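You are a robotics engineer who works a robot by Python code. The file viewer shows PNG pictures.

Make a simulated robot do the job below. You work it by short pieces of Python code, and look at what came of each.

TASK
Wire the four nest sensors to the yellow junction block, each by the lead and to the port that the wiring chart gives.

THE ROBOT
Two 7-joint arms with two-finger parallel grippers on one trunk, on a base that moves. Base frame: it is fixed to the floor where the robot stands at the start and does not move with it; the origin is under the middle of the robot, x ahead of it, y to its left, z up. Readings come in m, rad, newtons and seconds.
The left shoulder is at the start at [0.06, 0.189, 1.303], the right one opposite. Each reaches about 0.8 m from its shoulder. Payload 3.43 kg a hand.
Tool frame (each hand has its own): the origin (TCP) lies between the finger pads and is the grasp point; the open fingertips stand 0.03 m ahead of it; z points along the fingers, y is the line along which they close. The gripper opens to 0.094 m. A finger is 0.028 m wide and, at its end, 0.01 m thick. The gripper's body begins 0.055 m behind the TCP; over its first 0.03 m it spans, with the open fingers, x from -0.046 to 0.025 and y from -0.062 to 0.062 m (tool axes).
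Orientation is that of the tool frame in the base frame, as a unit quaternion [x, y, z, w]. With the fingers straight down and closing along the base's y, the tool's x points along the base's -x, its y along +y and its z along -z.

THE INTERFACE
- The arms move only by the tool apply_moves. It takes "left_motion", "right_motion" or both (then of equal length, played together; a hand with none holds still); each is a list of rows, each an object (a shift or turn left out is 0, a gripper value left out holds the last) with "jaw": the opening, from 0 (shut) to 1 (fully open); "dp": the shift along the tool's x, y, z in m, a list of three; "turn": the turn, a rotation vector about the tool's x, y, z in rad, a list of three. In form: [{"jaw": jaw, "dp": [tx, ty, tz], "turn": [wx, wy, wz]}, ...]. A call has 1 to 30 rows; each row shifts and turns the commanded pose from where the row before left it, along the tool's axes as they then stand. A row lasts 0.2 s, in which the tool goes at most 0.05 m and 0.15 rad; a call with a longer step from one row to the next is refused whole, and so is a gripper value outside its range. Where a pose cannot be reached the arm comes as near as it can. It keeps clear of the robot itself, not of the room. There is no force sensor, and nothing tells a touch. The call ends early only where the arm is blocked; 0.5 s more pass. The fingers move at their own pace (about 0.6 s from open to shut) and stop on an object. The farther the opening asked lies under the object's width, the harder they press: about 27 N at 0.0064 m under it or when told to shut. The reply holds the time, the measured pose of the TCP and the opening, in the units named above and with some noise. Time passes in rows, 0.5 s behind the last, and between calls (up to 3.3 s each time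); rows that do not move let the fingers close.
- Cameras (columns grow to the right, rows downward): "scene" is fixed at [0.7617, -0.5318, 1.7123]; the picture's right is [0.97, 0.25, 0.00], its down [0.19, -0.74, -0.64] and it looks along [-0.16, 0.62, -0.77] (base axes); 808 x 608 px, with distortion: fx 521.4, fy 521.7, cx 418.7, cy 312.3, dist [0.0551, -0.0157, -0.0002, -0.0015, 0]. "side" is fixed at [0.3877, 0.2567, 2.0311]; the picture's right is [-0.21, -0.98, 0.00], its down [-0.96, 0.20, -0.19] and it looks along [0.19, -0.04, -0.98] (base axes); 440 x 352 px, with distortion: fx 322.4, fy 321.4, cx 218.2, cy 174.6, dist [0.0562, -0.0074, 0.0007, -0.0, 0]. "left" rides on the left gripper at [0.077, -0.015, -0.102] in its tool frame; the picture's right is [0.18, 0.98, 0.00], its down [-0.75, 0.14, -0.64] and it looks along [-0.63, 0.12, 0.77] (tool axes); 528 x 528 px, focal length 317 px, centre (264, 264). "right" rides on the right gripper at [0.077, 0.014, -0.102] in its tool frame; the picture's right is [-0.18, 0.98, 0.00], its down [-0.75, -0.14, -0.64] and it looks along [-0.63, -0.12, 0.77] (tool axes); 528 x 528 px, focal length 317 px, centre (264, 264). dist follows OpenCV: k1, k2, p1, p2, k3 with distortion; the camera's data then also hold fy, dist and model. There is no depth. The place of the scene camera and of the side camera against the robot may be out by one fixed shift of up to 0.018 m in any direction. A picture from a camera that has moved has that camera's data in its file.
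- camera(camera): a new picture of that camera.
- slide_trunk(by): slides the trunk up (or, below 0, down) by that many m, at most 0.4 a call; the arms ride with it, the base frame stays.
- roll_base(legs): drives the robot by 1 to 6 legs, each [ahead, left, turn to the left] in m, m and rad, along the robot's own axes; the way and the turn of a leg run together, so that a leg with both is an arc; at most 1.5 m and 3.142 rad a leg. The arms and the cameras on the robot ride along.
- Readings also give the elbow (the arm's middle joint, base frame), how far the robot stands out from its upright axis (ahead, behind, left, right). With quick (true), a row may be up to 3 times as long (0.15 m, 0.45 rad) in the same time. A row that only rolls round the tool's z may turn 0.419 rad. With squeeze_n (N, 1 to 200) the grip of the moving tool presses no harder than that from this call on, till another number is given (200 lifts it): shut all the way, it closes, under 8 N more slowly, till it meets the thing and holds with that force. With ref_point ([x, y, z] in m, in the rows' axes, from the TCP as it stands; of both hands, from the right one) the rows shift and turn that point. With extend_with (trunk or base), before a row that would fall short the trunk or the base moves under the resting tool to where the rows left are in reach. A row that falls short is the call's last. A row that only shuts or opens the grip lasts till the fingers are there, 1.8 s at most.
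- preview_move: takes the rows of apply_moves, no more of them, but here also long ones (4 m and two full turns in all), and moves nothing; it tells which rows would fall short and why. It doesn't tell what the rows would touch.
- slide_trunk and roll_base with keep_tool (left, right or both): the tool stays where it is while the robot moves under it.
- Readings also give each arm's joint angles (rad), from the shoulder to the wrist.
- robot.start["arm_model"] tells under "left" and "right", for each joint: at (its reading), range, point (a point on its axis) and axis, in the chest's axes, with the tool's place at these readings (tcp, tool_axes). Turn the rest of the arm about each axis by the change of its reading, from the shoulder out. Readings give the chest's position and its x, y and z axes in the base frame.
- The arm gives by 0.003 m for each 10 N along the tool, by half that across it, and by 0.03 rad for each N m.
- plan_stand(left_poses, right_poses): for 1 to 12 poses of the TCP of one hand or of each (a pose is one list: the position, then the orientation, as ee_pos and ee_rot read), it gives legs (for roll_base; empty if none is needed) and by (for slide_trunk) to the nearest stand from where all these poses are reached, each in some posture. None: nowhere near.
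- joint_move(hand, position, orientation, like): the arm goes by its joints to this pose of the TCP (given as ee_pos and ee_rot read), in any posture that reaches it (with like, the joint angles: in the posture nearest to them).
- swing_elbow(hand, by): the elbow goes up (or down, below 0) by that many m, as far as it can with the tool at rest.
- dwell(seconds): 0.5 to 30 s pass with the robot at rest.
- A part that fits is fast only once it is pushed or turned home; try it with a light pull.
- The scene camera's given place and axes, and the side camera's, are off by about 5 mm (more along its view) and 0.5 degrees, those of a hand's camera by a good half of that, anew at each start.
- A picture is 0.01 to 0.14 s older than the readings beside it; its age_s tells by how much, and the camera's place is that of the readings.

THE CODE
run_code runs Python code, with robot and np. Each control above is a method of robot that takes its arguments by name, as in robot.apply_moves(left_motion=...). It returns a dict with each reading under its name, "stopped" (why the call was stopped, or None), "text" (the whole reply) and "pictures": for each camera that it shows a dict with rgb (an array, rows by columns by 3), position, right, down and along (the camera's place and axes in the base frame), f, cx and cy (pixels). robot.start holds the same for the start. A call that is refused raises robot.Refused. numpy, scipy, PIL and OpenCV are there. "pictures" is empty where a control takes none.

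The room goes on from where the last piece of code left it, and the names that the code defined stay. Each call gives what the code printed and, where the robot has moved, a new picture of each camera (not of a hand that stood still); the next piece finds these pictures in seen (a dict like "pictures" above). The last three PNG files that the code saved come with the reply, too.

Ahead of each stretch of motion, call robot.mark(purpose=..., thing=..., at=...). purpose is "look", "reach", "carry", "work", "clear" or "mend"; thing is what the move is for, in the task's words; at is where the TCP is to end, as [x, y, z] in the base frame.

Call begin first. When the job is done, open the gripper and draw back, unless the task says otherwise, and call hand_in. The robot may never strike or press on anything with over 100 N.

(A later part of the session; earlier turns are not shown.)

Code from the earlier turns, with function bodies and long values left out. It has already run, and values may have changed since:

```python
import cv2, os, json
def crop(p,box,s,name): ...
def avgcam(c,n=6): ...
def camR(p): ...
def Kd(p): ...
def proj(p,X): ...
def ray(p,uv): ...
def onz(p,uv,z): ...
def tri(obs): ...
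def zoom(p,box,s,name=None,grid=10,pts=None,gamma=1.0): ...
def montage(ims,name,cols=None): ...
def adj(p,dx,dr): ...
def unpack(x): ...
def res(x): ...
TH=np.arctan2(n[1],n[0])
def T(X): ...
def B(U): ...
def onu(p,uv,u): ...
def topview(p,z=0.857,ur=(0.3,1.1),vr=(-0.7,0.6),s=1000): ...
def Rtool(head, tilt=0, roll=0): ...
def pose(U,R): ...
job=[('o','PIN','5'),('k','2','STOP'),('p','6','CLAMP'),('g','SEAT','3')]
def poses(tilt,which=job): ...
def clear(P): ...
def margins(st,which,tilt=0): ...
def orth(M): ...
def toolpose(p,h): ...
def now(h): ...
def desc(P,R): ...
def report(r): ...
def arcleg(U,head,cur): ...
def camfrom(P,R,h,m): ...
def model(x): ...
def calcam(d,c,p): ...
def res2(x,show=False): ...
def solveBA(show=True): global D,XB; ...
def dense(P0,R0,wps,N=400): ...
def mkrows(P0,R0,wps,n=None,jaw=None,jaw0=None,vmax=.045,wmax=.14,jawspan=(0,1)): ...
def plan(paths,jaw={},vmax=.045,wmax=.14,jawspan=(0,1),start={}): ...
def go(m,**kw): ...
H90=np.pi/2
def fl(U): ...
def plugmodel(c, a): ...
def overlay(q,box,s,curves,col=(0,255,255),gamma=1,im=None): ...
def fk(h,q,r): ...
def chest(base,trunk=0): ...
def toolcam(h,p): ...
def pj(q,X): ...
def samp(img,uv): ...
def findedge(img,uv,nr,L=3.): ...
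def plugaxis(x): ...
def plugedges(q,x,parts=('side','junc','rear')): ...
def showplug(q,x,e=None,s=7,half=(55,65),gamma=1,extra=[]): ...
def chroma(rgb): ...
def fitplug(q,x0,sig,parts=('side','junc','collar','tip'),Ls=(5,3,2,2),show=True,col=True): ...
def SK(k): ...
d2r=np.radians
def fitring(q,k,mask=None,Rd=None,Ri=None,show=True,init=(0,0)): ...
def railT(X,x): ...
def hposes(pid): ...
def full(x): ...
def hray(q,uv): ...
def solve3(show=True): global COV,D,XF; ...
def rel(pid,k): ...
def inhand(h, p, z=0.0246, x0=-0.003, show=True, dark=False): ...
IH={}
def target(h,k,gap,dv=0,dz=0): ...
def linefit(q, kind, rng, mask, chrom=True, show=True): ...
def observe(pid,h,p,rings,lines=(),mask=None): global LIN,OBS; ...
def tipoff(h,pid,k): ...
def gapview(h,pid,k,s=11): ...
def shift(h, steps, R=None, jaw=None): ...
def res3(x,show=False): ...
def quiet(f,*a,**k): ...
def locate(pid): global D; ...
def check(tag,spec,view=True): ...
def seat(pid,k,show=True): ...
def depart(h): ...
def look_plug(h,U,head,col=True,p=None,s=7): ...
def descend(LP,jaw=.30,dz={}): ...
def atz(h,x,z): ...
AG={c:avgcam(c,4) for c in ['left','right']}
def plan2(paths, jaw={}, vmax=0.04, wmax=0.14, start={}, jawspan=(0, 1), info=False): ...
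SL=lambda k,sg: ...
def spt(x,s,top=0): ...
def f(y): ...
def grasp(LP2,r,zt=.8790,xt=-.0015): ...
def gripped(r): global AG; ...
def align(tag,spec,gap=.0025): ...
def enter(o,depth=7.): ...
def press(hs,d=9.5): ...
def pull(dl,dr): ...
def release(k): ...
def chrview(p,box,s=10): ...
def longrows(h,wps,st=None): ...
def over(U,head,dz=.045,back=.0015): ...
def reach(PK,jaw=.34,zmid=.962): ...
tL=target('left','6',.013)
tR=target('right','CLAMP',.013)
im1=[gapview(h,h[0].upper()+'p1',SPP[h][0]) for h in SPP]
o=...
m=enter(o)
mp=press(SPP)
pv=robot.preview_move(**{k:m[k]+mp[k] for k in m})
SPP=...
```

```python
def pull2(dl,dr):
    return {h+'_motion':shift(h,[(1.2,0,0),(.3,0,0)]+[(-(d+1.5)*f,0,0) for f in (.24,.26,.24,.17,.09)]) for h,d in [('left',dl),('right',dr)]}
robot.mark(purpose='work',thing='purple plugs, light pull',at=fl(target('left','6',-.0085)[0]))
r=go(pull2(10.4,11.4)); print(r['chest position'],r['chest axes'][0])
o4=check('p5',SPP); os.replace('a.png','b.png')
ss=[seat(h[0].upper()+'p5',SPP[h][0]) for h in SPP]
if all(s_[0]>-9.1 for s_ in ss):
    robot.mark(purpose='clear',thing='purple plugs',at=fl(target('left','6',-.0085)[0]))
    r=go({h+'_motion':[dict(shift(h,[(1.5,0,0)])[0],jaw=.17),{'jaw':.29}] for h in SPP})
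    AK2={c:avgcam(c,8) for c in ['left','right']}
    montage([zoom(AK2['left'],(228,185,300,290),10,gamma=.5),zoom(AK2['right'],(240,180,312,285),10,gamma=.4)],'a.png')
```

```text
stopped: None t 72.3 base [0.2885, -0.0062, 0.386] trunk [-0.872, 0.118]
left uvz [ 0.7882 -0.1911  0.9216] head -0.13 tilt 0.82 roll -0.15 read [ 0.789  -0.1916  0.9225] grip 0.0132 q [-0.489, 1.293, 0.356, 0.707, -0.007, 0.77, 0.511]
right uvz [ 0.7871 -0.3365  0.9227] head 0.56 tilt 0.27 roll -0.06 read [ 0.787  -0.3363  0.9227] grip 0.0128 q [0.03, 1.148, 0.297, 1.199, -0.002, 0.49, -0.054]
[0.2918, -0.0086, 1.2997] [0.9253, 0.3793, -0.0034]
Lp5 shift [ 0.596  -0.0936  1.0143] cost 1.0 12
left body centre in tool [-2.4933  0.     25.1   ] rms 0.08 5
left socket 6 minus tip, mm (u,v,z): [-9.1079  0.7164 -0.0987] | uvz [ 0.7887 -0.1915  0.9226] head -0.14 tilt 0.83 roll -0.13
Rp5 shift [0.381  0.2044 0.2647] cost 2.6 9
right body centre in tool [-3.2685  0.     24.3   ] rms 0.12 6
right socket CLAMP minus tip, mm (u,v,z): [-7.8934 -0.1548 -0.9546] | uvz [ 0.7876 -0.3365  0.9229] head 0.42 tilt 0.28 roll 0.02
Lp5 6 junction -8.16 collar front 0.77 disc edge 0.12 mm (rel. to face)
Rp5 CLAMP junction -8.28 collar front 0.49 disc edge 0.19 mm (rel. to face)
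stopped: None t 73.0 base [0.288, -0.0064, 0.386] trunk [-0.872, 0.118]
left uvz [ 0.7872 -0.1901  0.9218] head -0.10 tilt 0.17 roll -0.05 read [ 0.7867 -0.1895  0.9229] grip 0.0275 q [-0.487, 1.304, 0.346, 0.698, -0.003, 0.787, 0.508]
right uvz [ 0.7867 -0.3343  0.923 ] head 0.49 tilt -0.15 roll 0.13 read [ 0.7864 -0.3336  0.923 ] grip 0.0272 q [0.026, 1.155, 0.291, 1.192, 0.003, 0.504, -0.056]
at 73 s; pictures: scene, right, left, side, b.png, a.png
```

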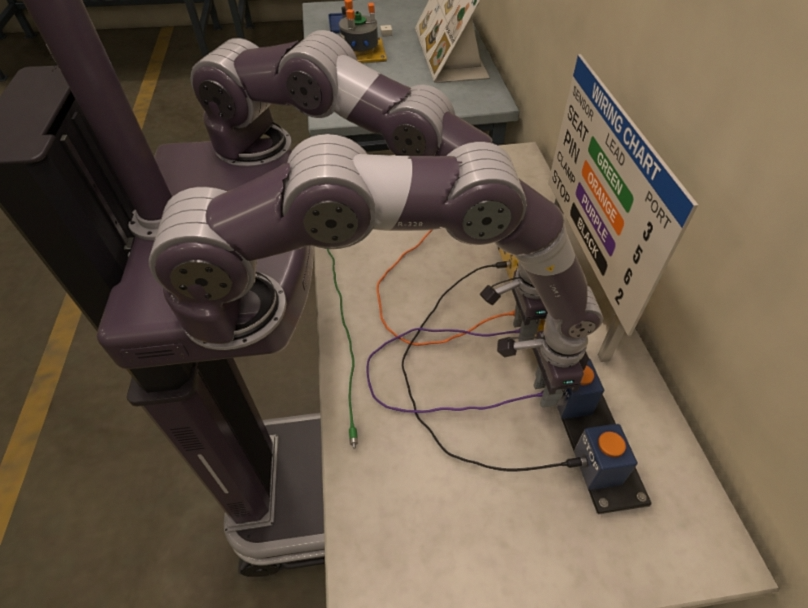

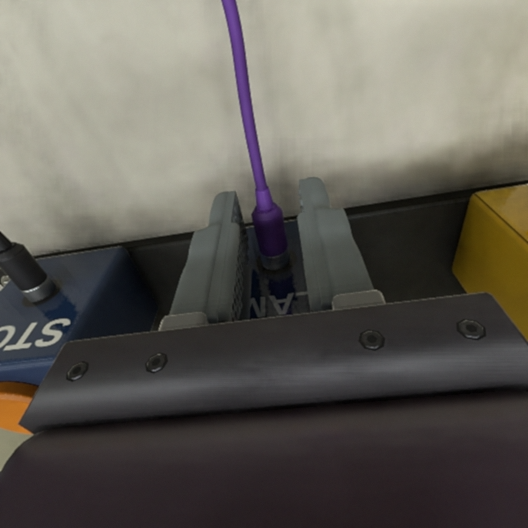

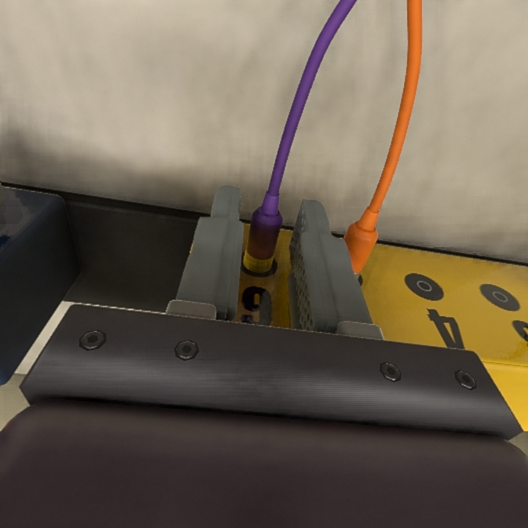

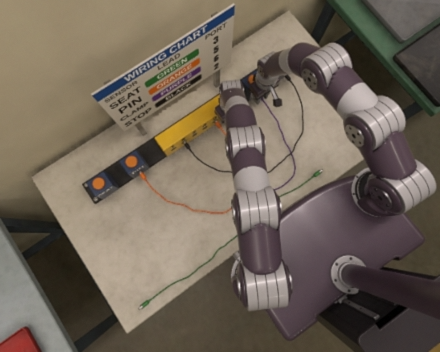

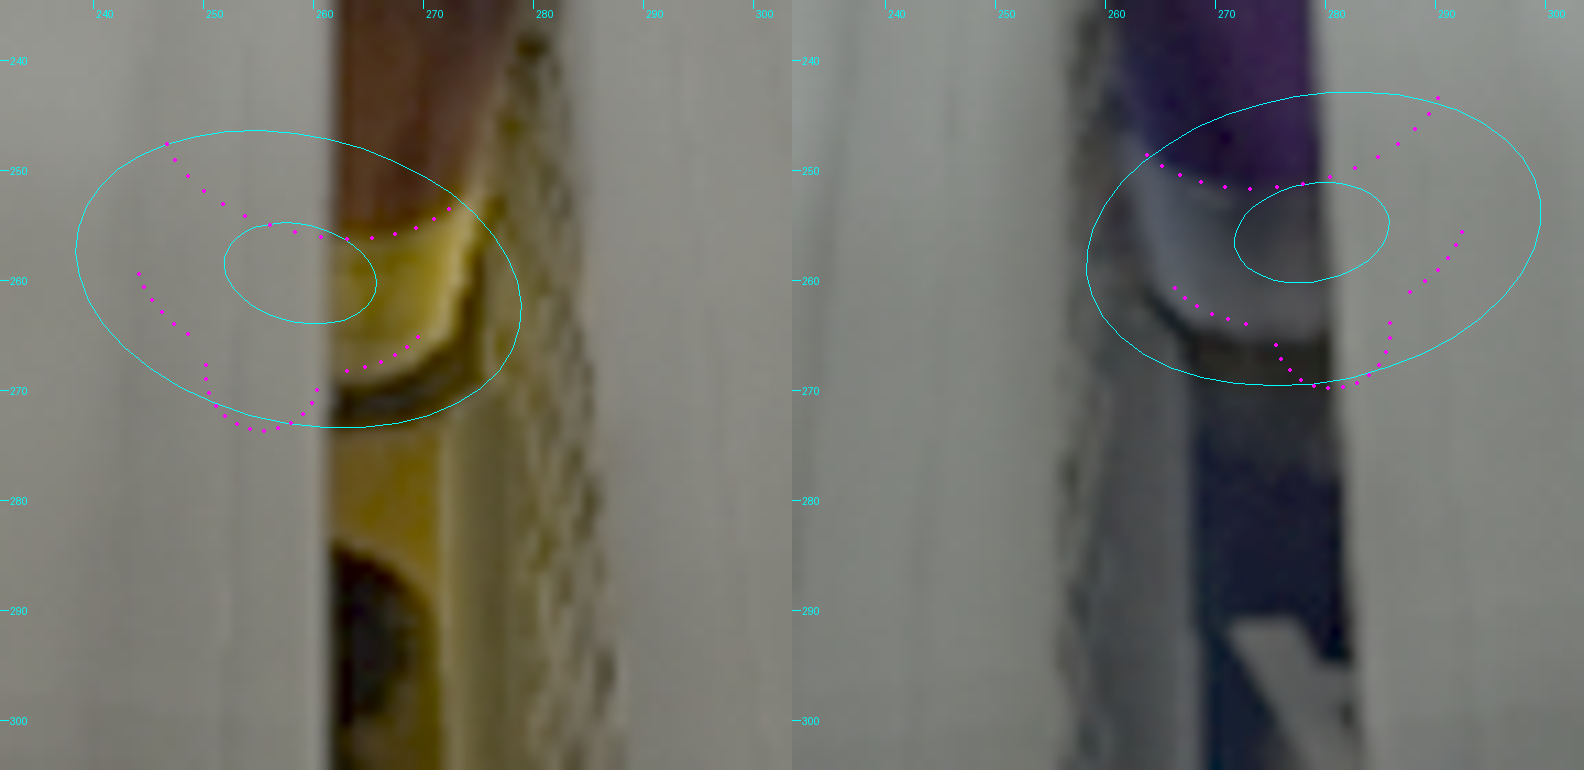

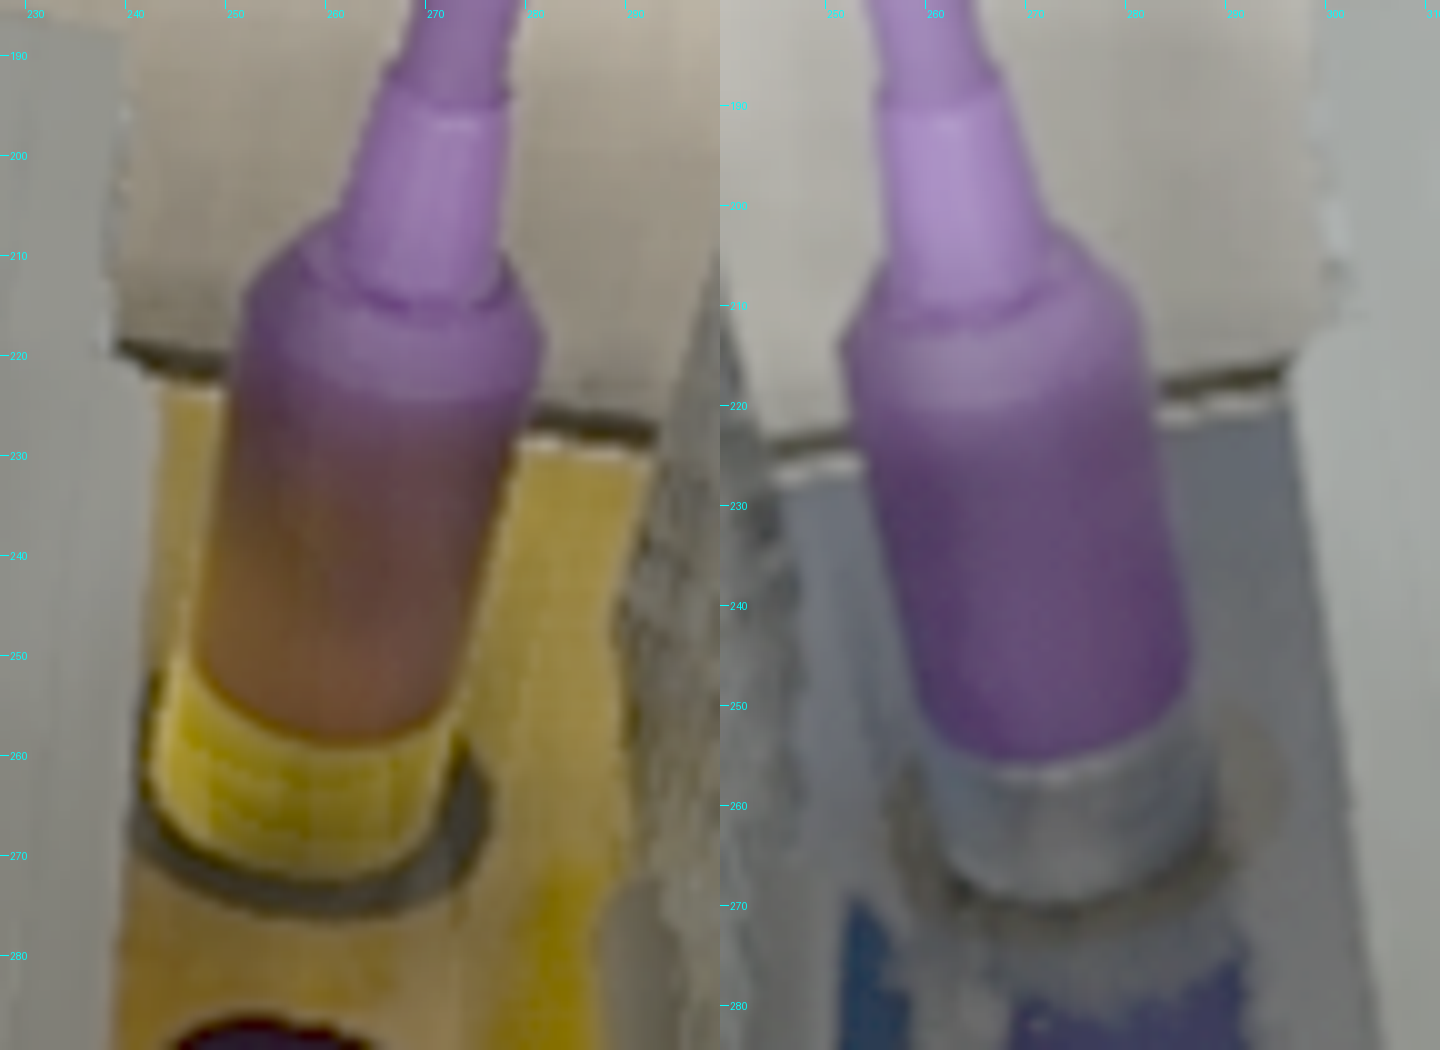

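```python
wl=[([.78,-.19,.96],Rtool(0)),([.62,.12,.965],Rtool(d2r(50))),([.422,.416,.925],Rtool(H90)),([.422,.416,.879],Rtool(H90)),([.52,.38,.92],Rtool(H90)),([.68,.33,.935],Rtool(d2r(50))),([.76,.316,.922],Rtool(0)),([.80,.316,.922],Rtool(0))]
wr=[([.785,-.335,.96],Rtool(0)),([.62,-.34,.965],Rtool(d2r(-50))),([.437,-.338,.925],Rtool(-H90)),([.437,-.338,.879],Rtool(-H90)),([.54,-.30,.92],Rtool(-H90)),([.68,-.2,.935],Rtool(d2r(-50))),([.76,-.053,.922],Rtool(0)),([.80,-.053,.922],Rtool(0))]
print(robot.preview_move(left_motion=longrows('left',wl),right_motion=longrows('right',wr))['text'])
for st in [(.262,-.12,-.02),(.262,0.0,-.02),(.255,.035,0),(.262,.035,-.02)]:
    print(st,{k:round(v,3) for k,v in margins(st,job[3:]).items()})
S={c:calcam(D,c,avgcam(c,6)) for c in ['scene','side']}
topview(S['side'],z=.856,ur=(.35,.9),vr=(-.6,.55),s=1600).save('b.png'); topview(S['scene'],z=.856,ur=(.35,.9),vr=(-.6,.55),s=1600).save('a.png')
```

```text
right hand would fall short: row 3, 4 (row 3: the arm would meet the robot's body; short by 0.021 m and 0.087 rad; the last pose is in reach with the trunk moved by -0.15 m; with extend_with the robot looks for a place from which the rows are in reach)
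(0.262, -0.12, -0.02) {'gL_chest': np.float64(0.204), 'gL_reach': np.float64(0.192), 'SEAT_reach': np.float64(0.022), 'gR_chest': np.float64(-0.032), 'gR_reach': np.float64(0.431), '3_reach': np.float64(0.01)}
(0.262, 0.0, -0.02) {'gL_chest': np.float64(0.09), 'gL_reach': np.float64(0.305), 'SEAT_reach': np.float64(0.066), 'gR_chest': np.float64(0.031), 'gR_reach': np.float64(0.366), '3_reach': np.float64(0.056)}
(0.255, 0.035, 0) {'gL_chest': np.float64(0.063), 'gL_reach': np.float64(0.333), 'SEAT_reach': np.float64(0.064), 'gR_chest': np.float64(0.061), 'gR_reach': np.float64(0.336), '3_reach': np.float64(0.061)}
(0.262, 0.035, -0.02) {'gL_chest': np.float64(0.059), 'gL_reach': np.float64(0.337), 'SEAT_reach': np.float64(0.074), 'gR_chest': np.float64(0.058), 'gR_reach': np.float64(0.338), '3_reach': np.float64(0.064)}
at 73 s; pictures: scene, side, b.png, a.png
```

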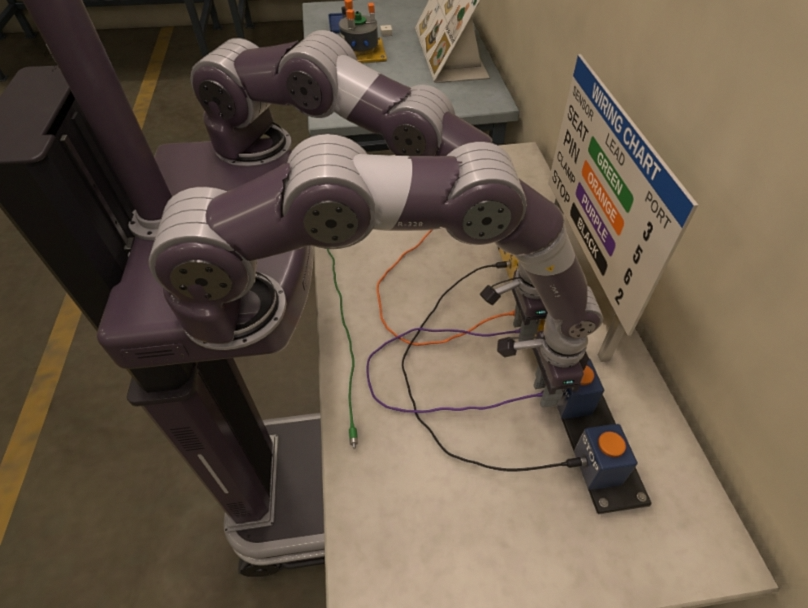

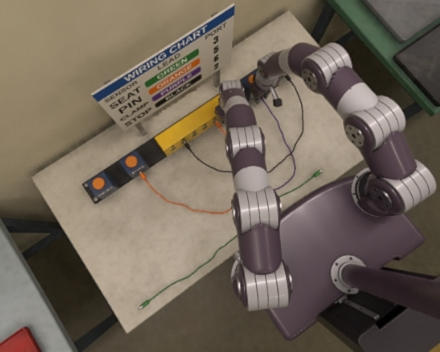

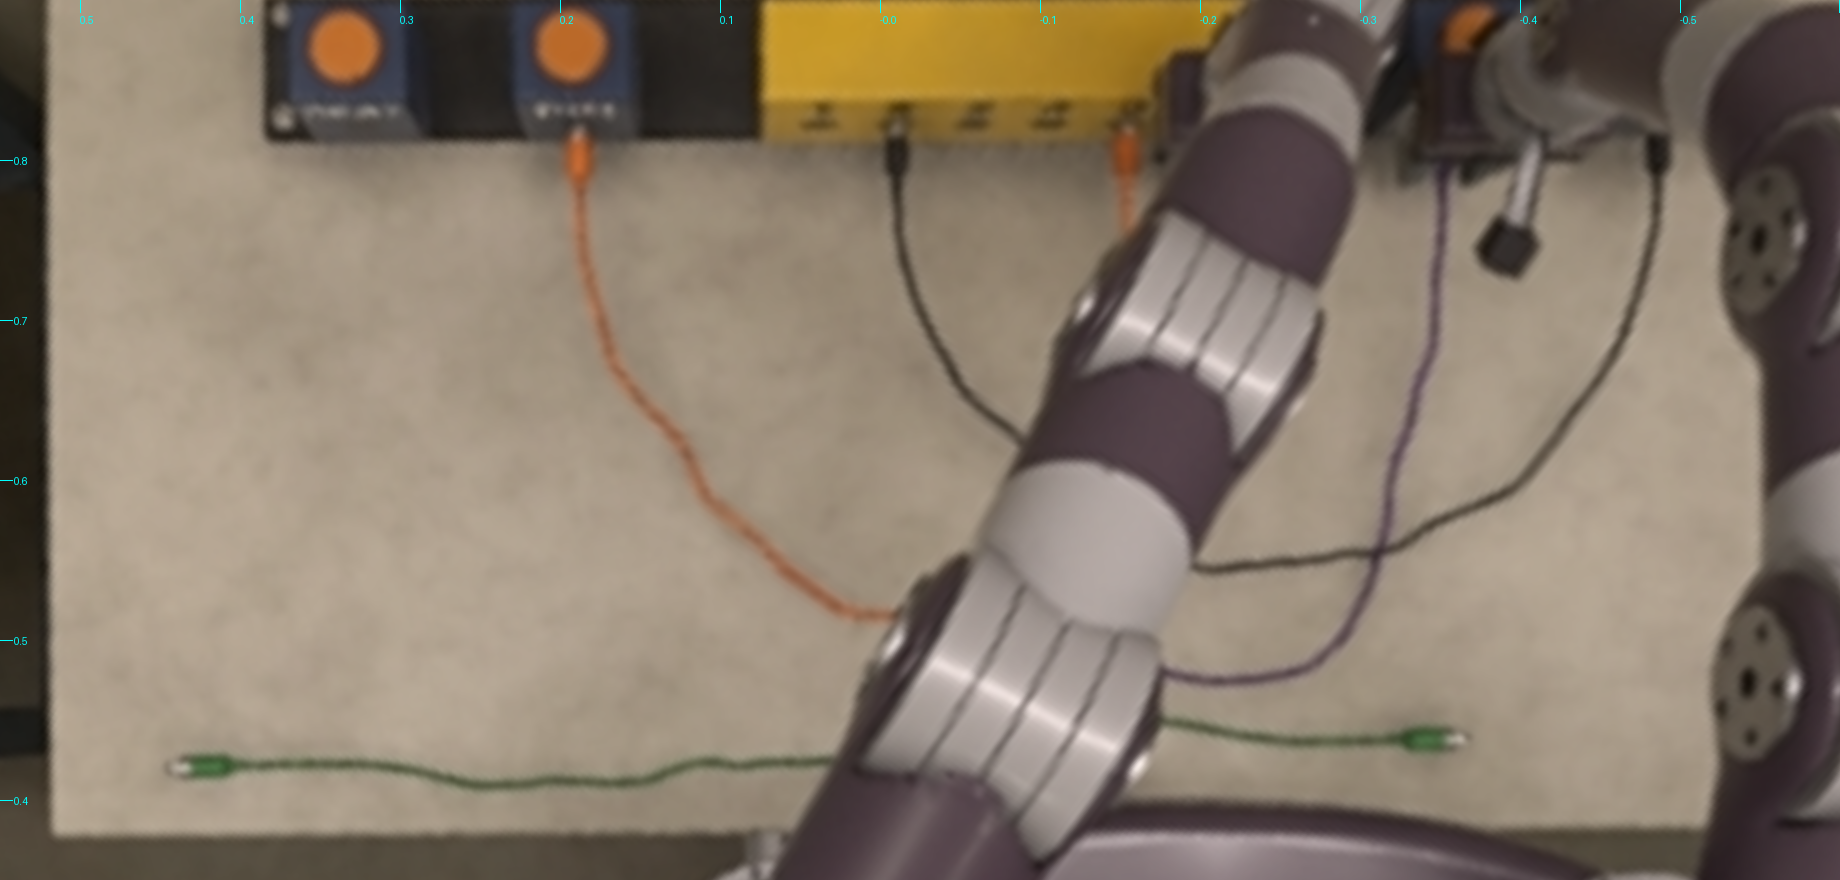

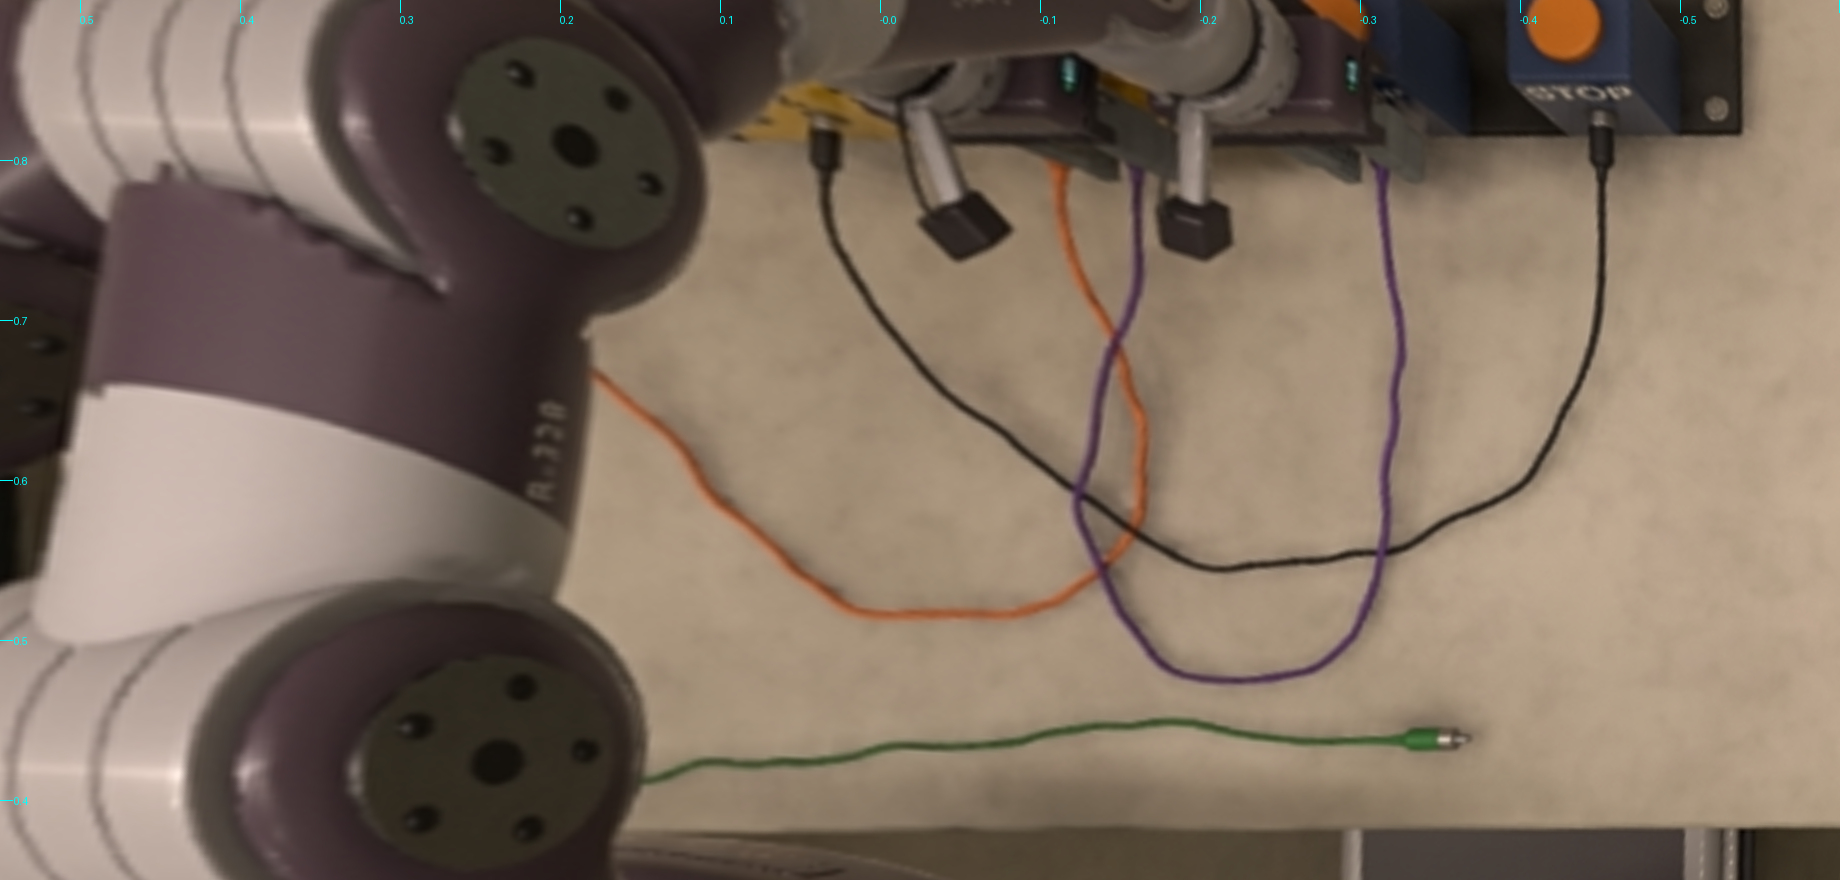

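```python
PK={'left':([.4218,.4180],H90),'right':([.4367,-.3400],-H90)}
step=np.array([-.012,.155,0]); paths={}
for h in PK:
    w0=depart(h); U,R=over(*PK[h],dz=.052); w2=(U-step,R); mid=(w0[0]+w2[0])/2; mid[2]=.968
    paths[h]=[w0,(mid,Rtool(PK[h][1]*.55)),w2]
m=plan2(paths,jaw={h:.36 for h in PK},vmax=.043); print(len(m['left_motion'])); pv=robot.preview_move(**m); print(pv['text'])
if 'every row' in pv['text']:
    robot.mark(purpose='reach',thing='green lead, both plugs',at=fl(over(*PK['right'],dz=0)[0]))
    r=go(m)
    if r['stopped'] is None:
        cur=r['robot x, y, heading']; Ub=T([cur[0],cur[1],0])+step
        leg=arcleg(Ub,cur[2]-TH,cur); print(leg)
        r=robot.roll_base(legs=[leg]); report(r)
```

```text
17
every row is in reach
stopped: None t 77.5 base [0.2882, -0.0064, 0.386] trunk [-0.872, 0.118]
left uvz [0.43   0.2596 0.933 ] head 90.20 tilt 0.11 roll -0.17 read [0.4322 0.2603 0.9344] grip 0.0332 q [1.093, 0.354, 1.213, 1.674, -0.042, -0.101, 0.543]
right uvz [ 0.4485 -0.4939  0.9318] head -89.68 tilt 0.17 roll 0.08 read [ 0.4482 -0.4922  0.9323] grip 0.0343 q [0.927, 0.613, 0.853, 1.916, -0.005, -0.244, 0.625]
[-0.01519518308604529, 0.15471944419167735, 0.0]
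stopped: None t 79.4 base [0.2154, 0.131, 0.392] trunk [-0.869, 0.121]
left uvz [0.4166 0.4158 0.9331] head 90.30 tilt -0.07 roll -0.18 read [0.4166 0.4176 0.9333] grip 0.0332 q [1.093, 0.354, 1.215, 1.672, -0.044, -0.099, 0.545]
right uvz [ 0.4373 -0.3368  0.9332] head -89.61 tilt 0.30 roll 0.25 read [ 0.4359 -0.3353  0.9336] grip 0.0343 q [0.927, 0.611, 0.855, 1.915, -0.005, -0.243, 0.627]
at 79 s; pictures: scene, right, left, side
```

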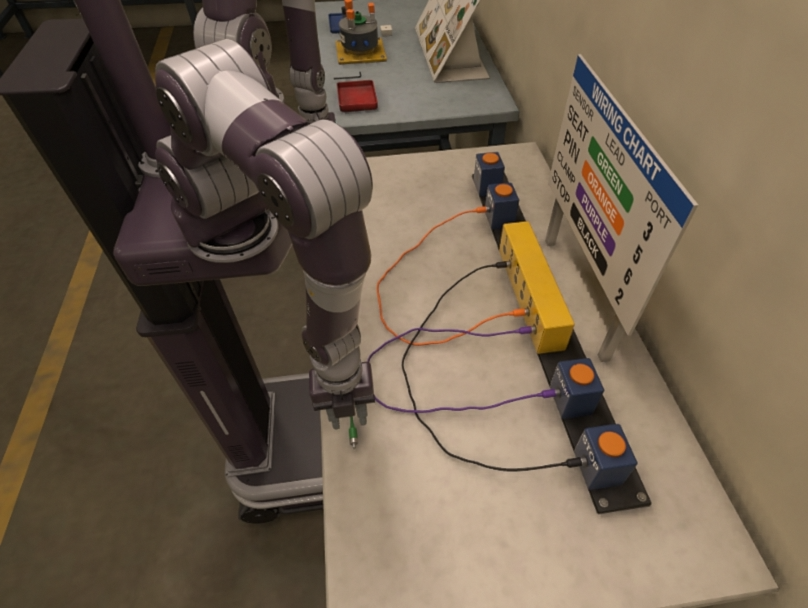

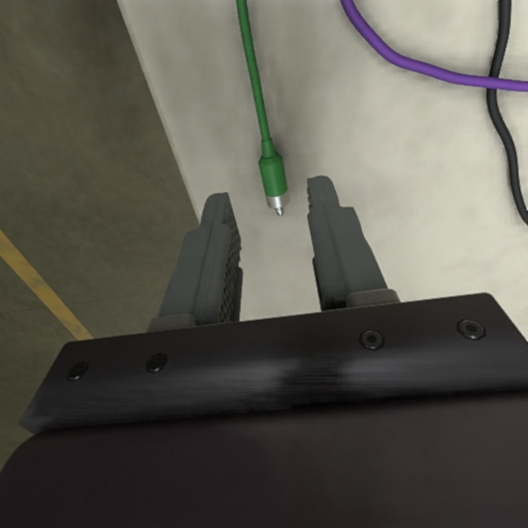

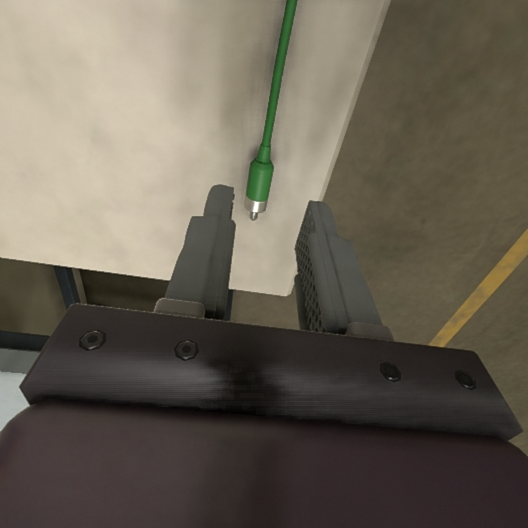

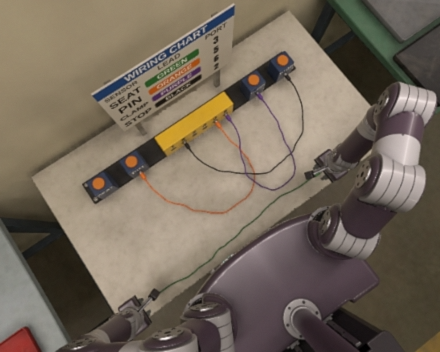

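```python
LP={h:look_plug(h,*PK[h]) for h in PK}
montage([LP[h][3] for h in PK],'c.png')
m=descend(LP,jaw=.29); pv=robot.preview_move(**m); print(pv['text'])
if 'every row' in pv['text'] and all(np.linalg.norm(LP[h][1][:2]-PK[h][0])<.005 for h in PK):
    r=go(m)
    LP2={h:look_plug(h,LP[h][1],LP[h][2]) for h in LP}
    montage([LP2[h][3] for h in LP2],'b.png')
    if all(abs(v[0][1])<.005 and abs(v[0][0]+.003)<.006 for v in LP2.values()):
        r=go(grasp(LP2,r,zt=.8793,xt=-.002)); gripped(r)
```

```text
plug in tool: xyz mm [-2.067  -3.0165 76.9452] yaw,pitch deg [1.0956 0.0761] sd [0.1885 0.0985 0.2976] [0.3081 0.0303] rms 0.51
left plug at [0.4199 0.4178 0.8561] head 91.4
plug in tool: xyz mm [-4.613   0.8746 80.4406] yaw,pitch deg [ 2.0035 -0.3023] sd [0.7399 0.0874 1.3507] [0.3774 0.0286] rms 0.80
right plug at [ 0.4386 -0.3418  0.8528] head -87.6
every row is in reach
stopped: None t 81.9 base [0.2154, 0.1309, 0.392] trunk [-0.869, 0.121]
left uvz [0.421  0.4139 0.8835] head 91.43 tilt 0.17 roll 0.00 read [0.4213 0.4148 0.8835] grip 0.0274 q [1.07, 0.557, 1.244, 1.496, 0.009, -0.157, 0.536]
right uvz [ 0.4372 -0.34    0.8823] head -87.54 tilt -0.19 roll -0.13 read [ 0.4379 -0.3391  0.8825] grip 0.0272 q [0.929, 0.796, 0.878, 1.747, 0.0, -0.276, 0.585]
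plug in tool: xyz mm [-3.8771  0.3806 27.6133] yaw,pitch deg [-0.0279 -0.1632] sd [0.3996 0.0779 0.4716] [0.1924 0.0319] rms 0.41
left plug at [0.4205 0.4178 0.8559] head 91.4
plug in tool: xyz mm [ 1.0744 -0.2813 26.3167] yaw,pitch deg [-1.2395  0.1967] sd [0.3441 0.0679 0.4485] [0.1966 0.029 ] rms 0.41
right plug at [ 0.4368 -0.3389  0.856 ] head -88.8
left plug [-3.6233  0.3301 27.2178] dp [-1.6233  0.3301  4.2178]
right plug [ 1.2089 -0.2618 26.0871] dp [ 3.2089 -0.2618  3.0871]
stopped: None t 83.2 base [0.2154, 0.1309, 0.392] trunk [-0.869, 0.121]
left uvz [0.4194 0.4155 0.8798] head 91.41 tilt 0.06 roll 0.08 read [0.4201 0.4174 0.8801] grip 0.0131 q [1.077, 0.574, 1.243, 1.478, 0.0, -0.154, 0.536]
right uvz [ 0.438  -0.3386  0.8803] head -88.81 tilt 0.05 roll -0.01 read [ 0.4372 -0.3366  0.8807] grip 0.0131 q [0.922, 0.801, 0.885, 1.745, -0.002, -0.291, 0.616]
left z in hand 0.023648513905667357
left body centre in tool [-2.2731  0.     23.6485] rms 0.11 5
right z in hand 0.02418267508414429
right body centre in tool [-2.8148  0.     24.1827] rms 0.18 6
at 83 s; pictures: scene, right, left, side, c.png, b.png, a.png
```

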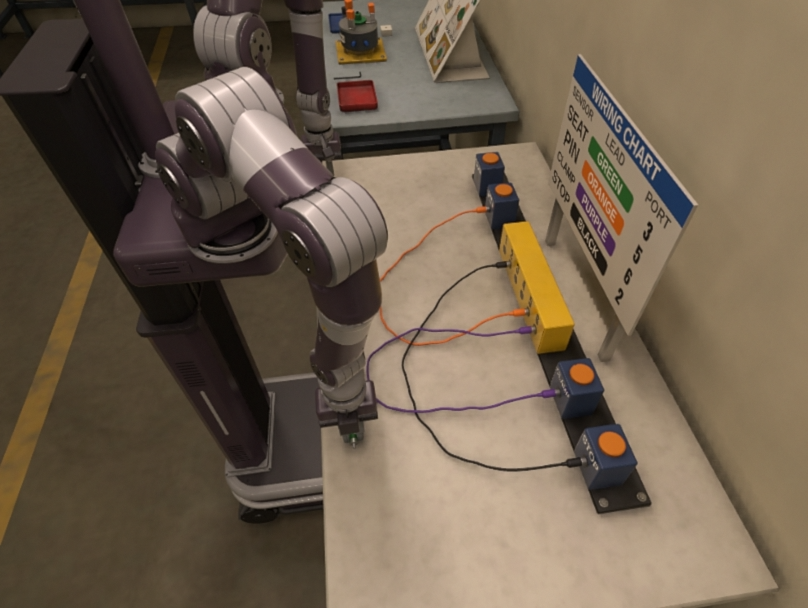

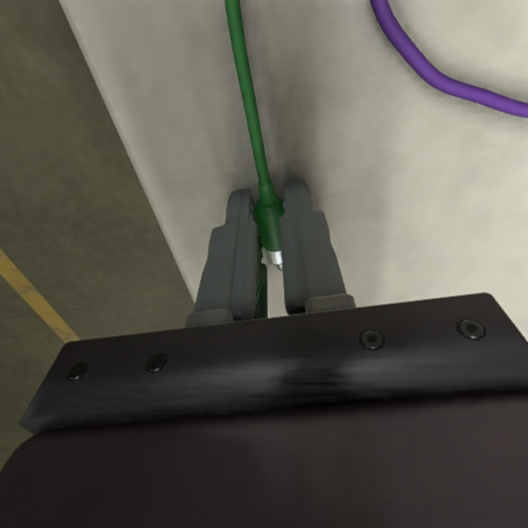

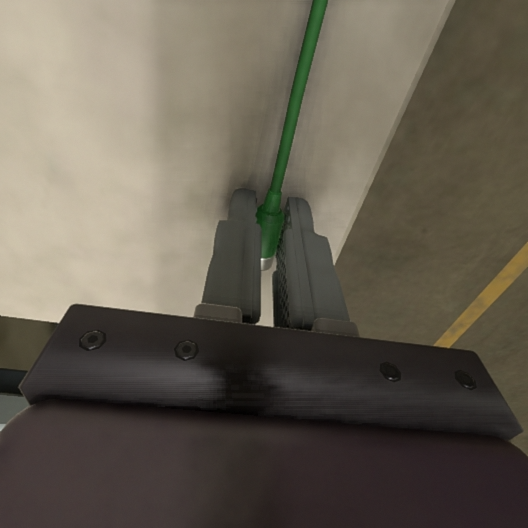

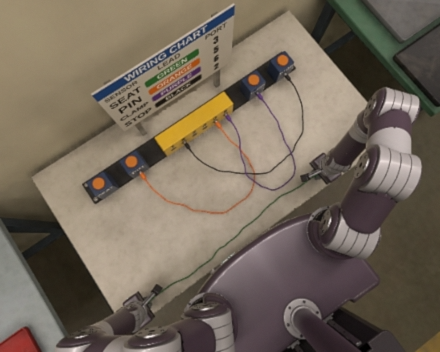

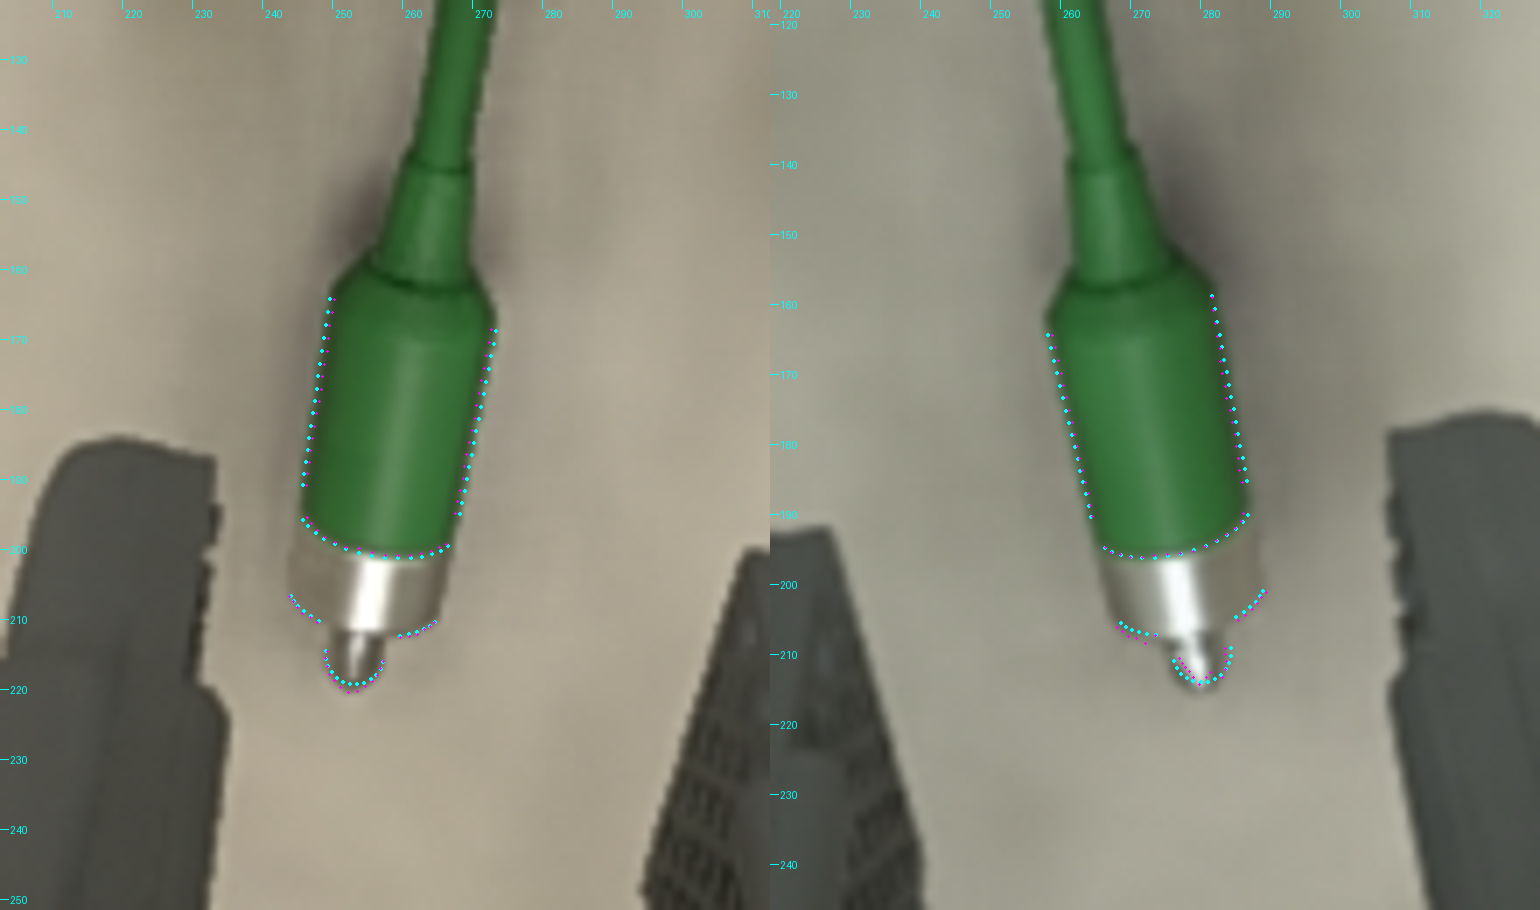

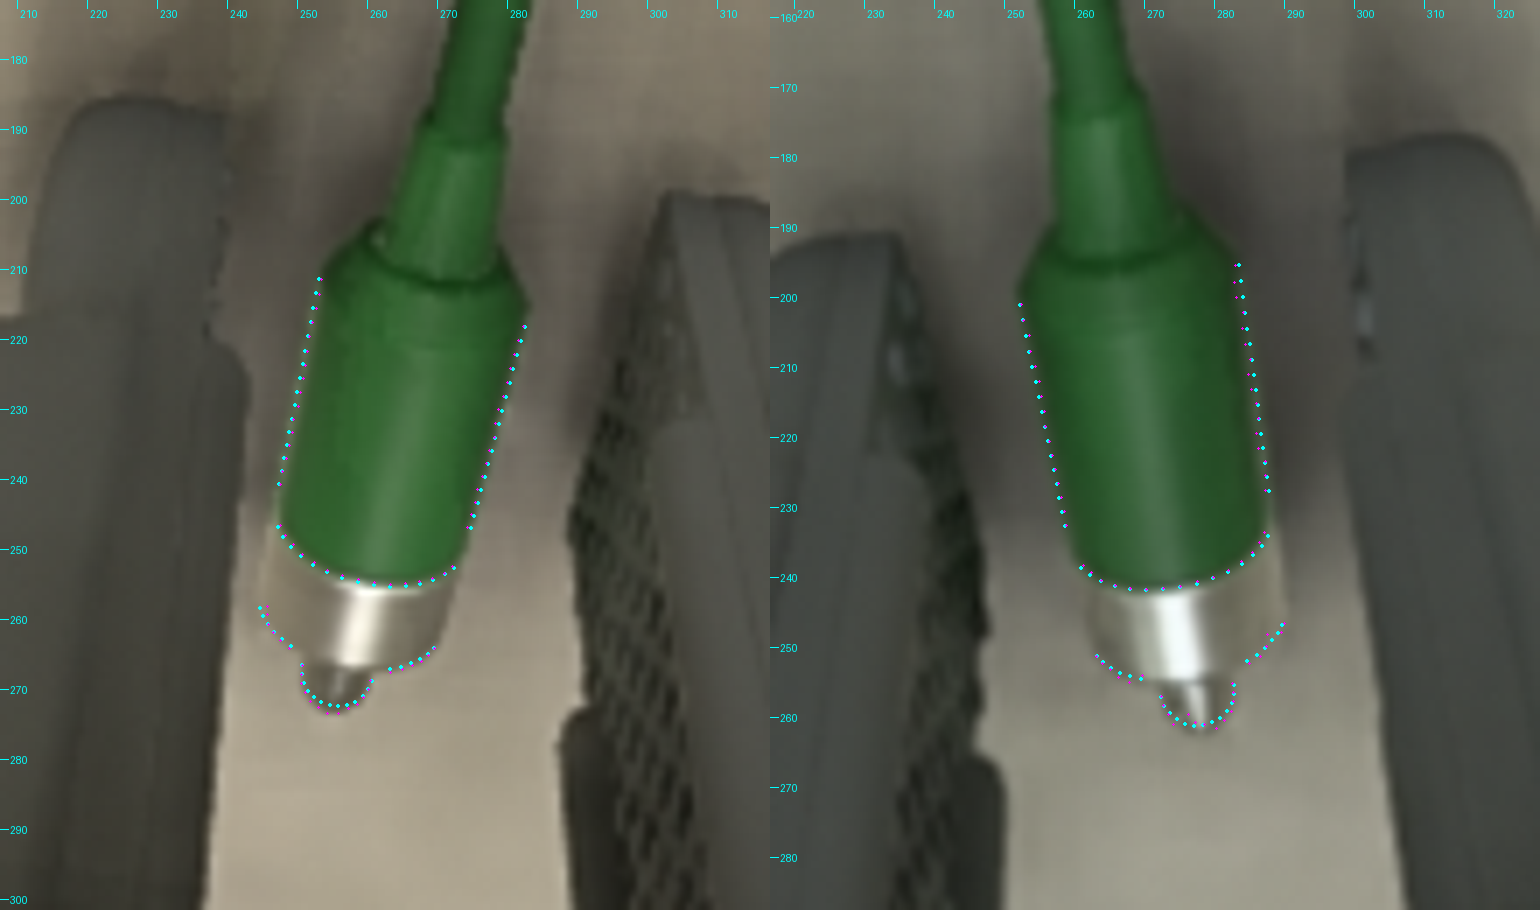

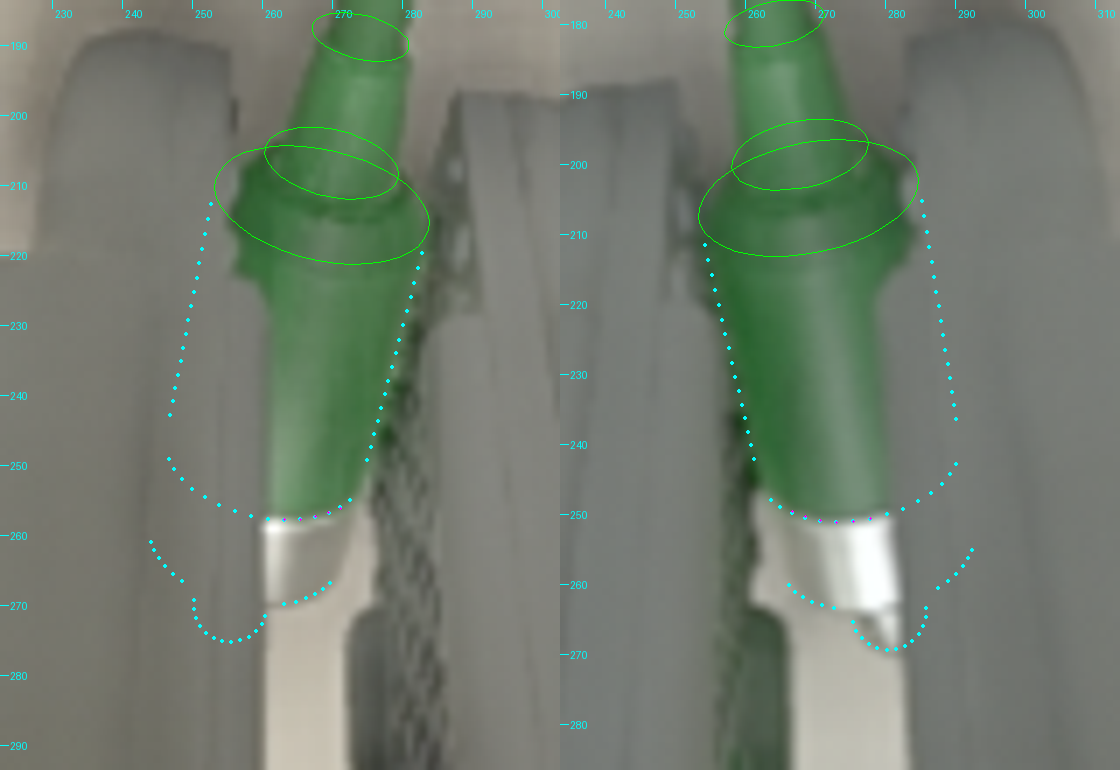

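```python
IH['left']=inhand('left',AG['left'],z=.0249,x0=-.002)[0]; IH['right']=inhand('right',AG['right'],z=.0245,x0=-.003)[0]
BIAS={'left':np.array([0,.0005,0]),'right':np.array([0,-.00015,0])}
tL=target('left','SEAT',.013); tR=target('right','3',.013); print(tL[0],tR[0])
m=plan2({'left':[([.424,.405,.887],Rtool(d2r(90))),([.507,.392,.912],Rtool(d2r(80))),([.62,.358,.925],Rtool(d2r(54))),([.718,.326,.927],Rtool(d2r(20))),(tL[0]+[-.012,.001,.002],Rtool(d2r(2))),tL],
         'right':[([.442,-.323,.887],Rtool(d2r(-88))),([.525,-.288,.914],Rtool(d2r(-78))),([.635,-.198,.936],Rtool(d2r(-52))),([.718,-.092,.944],Rtool(d2r(-20))),(tR[0]+[-.012,-.002,.007],Rtool(d2r(-2))),tR]},vmax=.028,wmax=.12,info=True)
print(len(m['left_motion'])); pv=robot.preview_move(**m); print(pv['text'])
SPG={'left':('SEAT',[('SEAT',.4)],[SL('SEAT',-1),(('z',),(.165,.21))]),
     'right':('3',[('1',.15),('3',.4)],[(('z',),(.02,.065)),(('z',),(-.125,-.09))])}
if 'every row' in pv['text']:
    robot.mark(purpose='carry',thing='green lead to sensor SEAT and port 3',at=fl(tR[0]))
    r=go(m)
    AP={h:avgcam(h,4) for h in SPG}
    montage([observe(h[0].upper()+'g1',h,AP[h],*SPG[h][1:]) for h in SPG],'b.png',1)
    for h in SPG: inhand(h,AP[h],z=IH[h][2],x0=IH[h][0])
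```

```text
left body centre in tool [-3.3832  0.     24.9   ] rms 0.28 6
right body centre in tool [-3.067  0.    24.5  ] rms 0.16 6
[0.764  0.3157 0.9227] [ 0.7658 -0.0528  0.9223]
spacing [0.754 0.74  0.715 0.702 0.693 0.68  0.661 0.639 0.615 0.59  0.565 0.538 0.511 0.483 0.456 0.431 0.41  0.392 0.376 0.37  0.368]
20
every row is in reach
stopped: None t 88.5 base [0.2154, 0.1309, 0.392] trunk [-0.869, 0.121]
left uvz [0.7656 0.3172 0.9229] head 0.46 tilt 0.48 roll -0.04 read [0.7667 0.3163 0.9216] grip 0.0131 q [0.225, 1.002, 0.628, 0.96, 0.005, 0.545, -0.206]
right uvz [ 0.7642 -0.0512  0.9231] head 0.18 tilt 0.07 roll 0.21 read [ 0.7644 -0.0527  0.9226] grip 0.0131 q [-0.243, 1.127, 0.36, 1.134, 0.005, 0.513, 0.22]
SEAT dv,dz,Rd,Ri mm [ 0.1944 -0.3064 10.4504  3.56  ] uv [248.1529 287.1898] n 13 0 rms 0.14
('v', 'SEAT', -1, -0.001) n 23 off px -1.72 mad 0.23 [185.4012 274.8557]
('z',) n 22 off px -0.81 mad 0.16 [ 38.586  217.4792]
1 dv,dz,Rd,Ri mm [-0.348   0.3137 10.4911  3.5593] uv [459.0368 264.1006] n 72 72 rms 0.29
3 dv,dz,Rd,Ri mm [-0.655   0.2726 10.4554  3.5526] uv [280.7384 287.7145] n 15 35 rms 0.23
('z',) n 25 off px 0.56 mad 0.04 [436.6166 225.7457]
('z',) n 15 off px 0.39 mad 0.04 [184.1718 262.9787]
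left body centre in tool [-3.2483  0.     24.9   ] rms 0.27 6
right body centre in tool [-3.1695  0.     24.5   ] rms 0.10 6
at 89 s; pictures: scene, right, left, side, b.png
```

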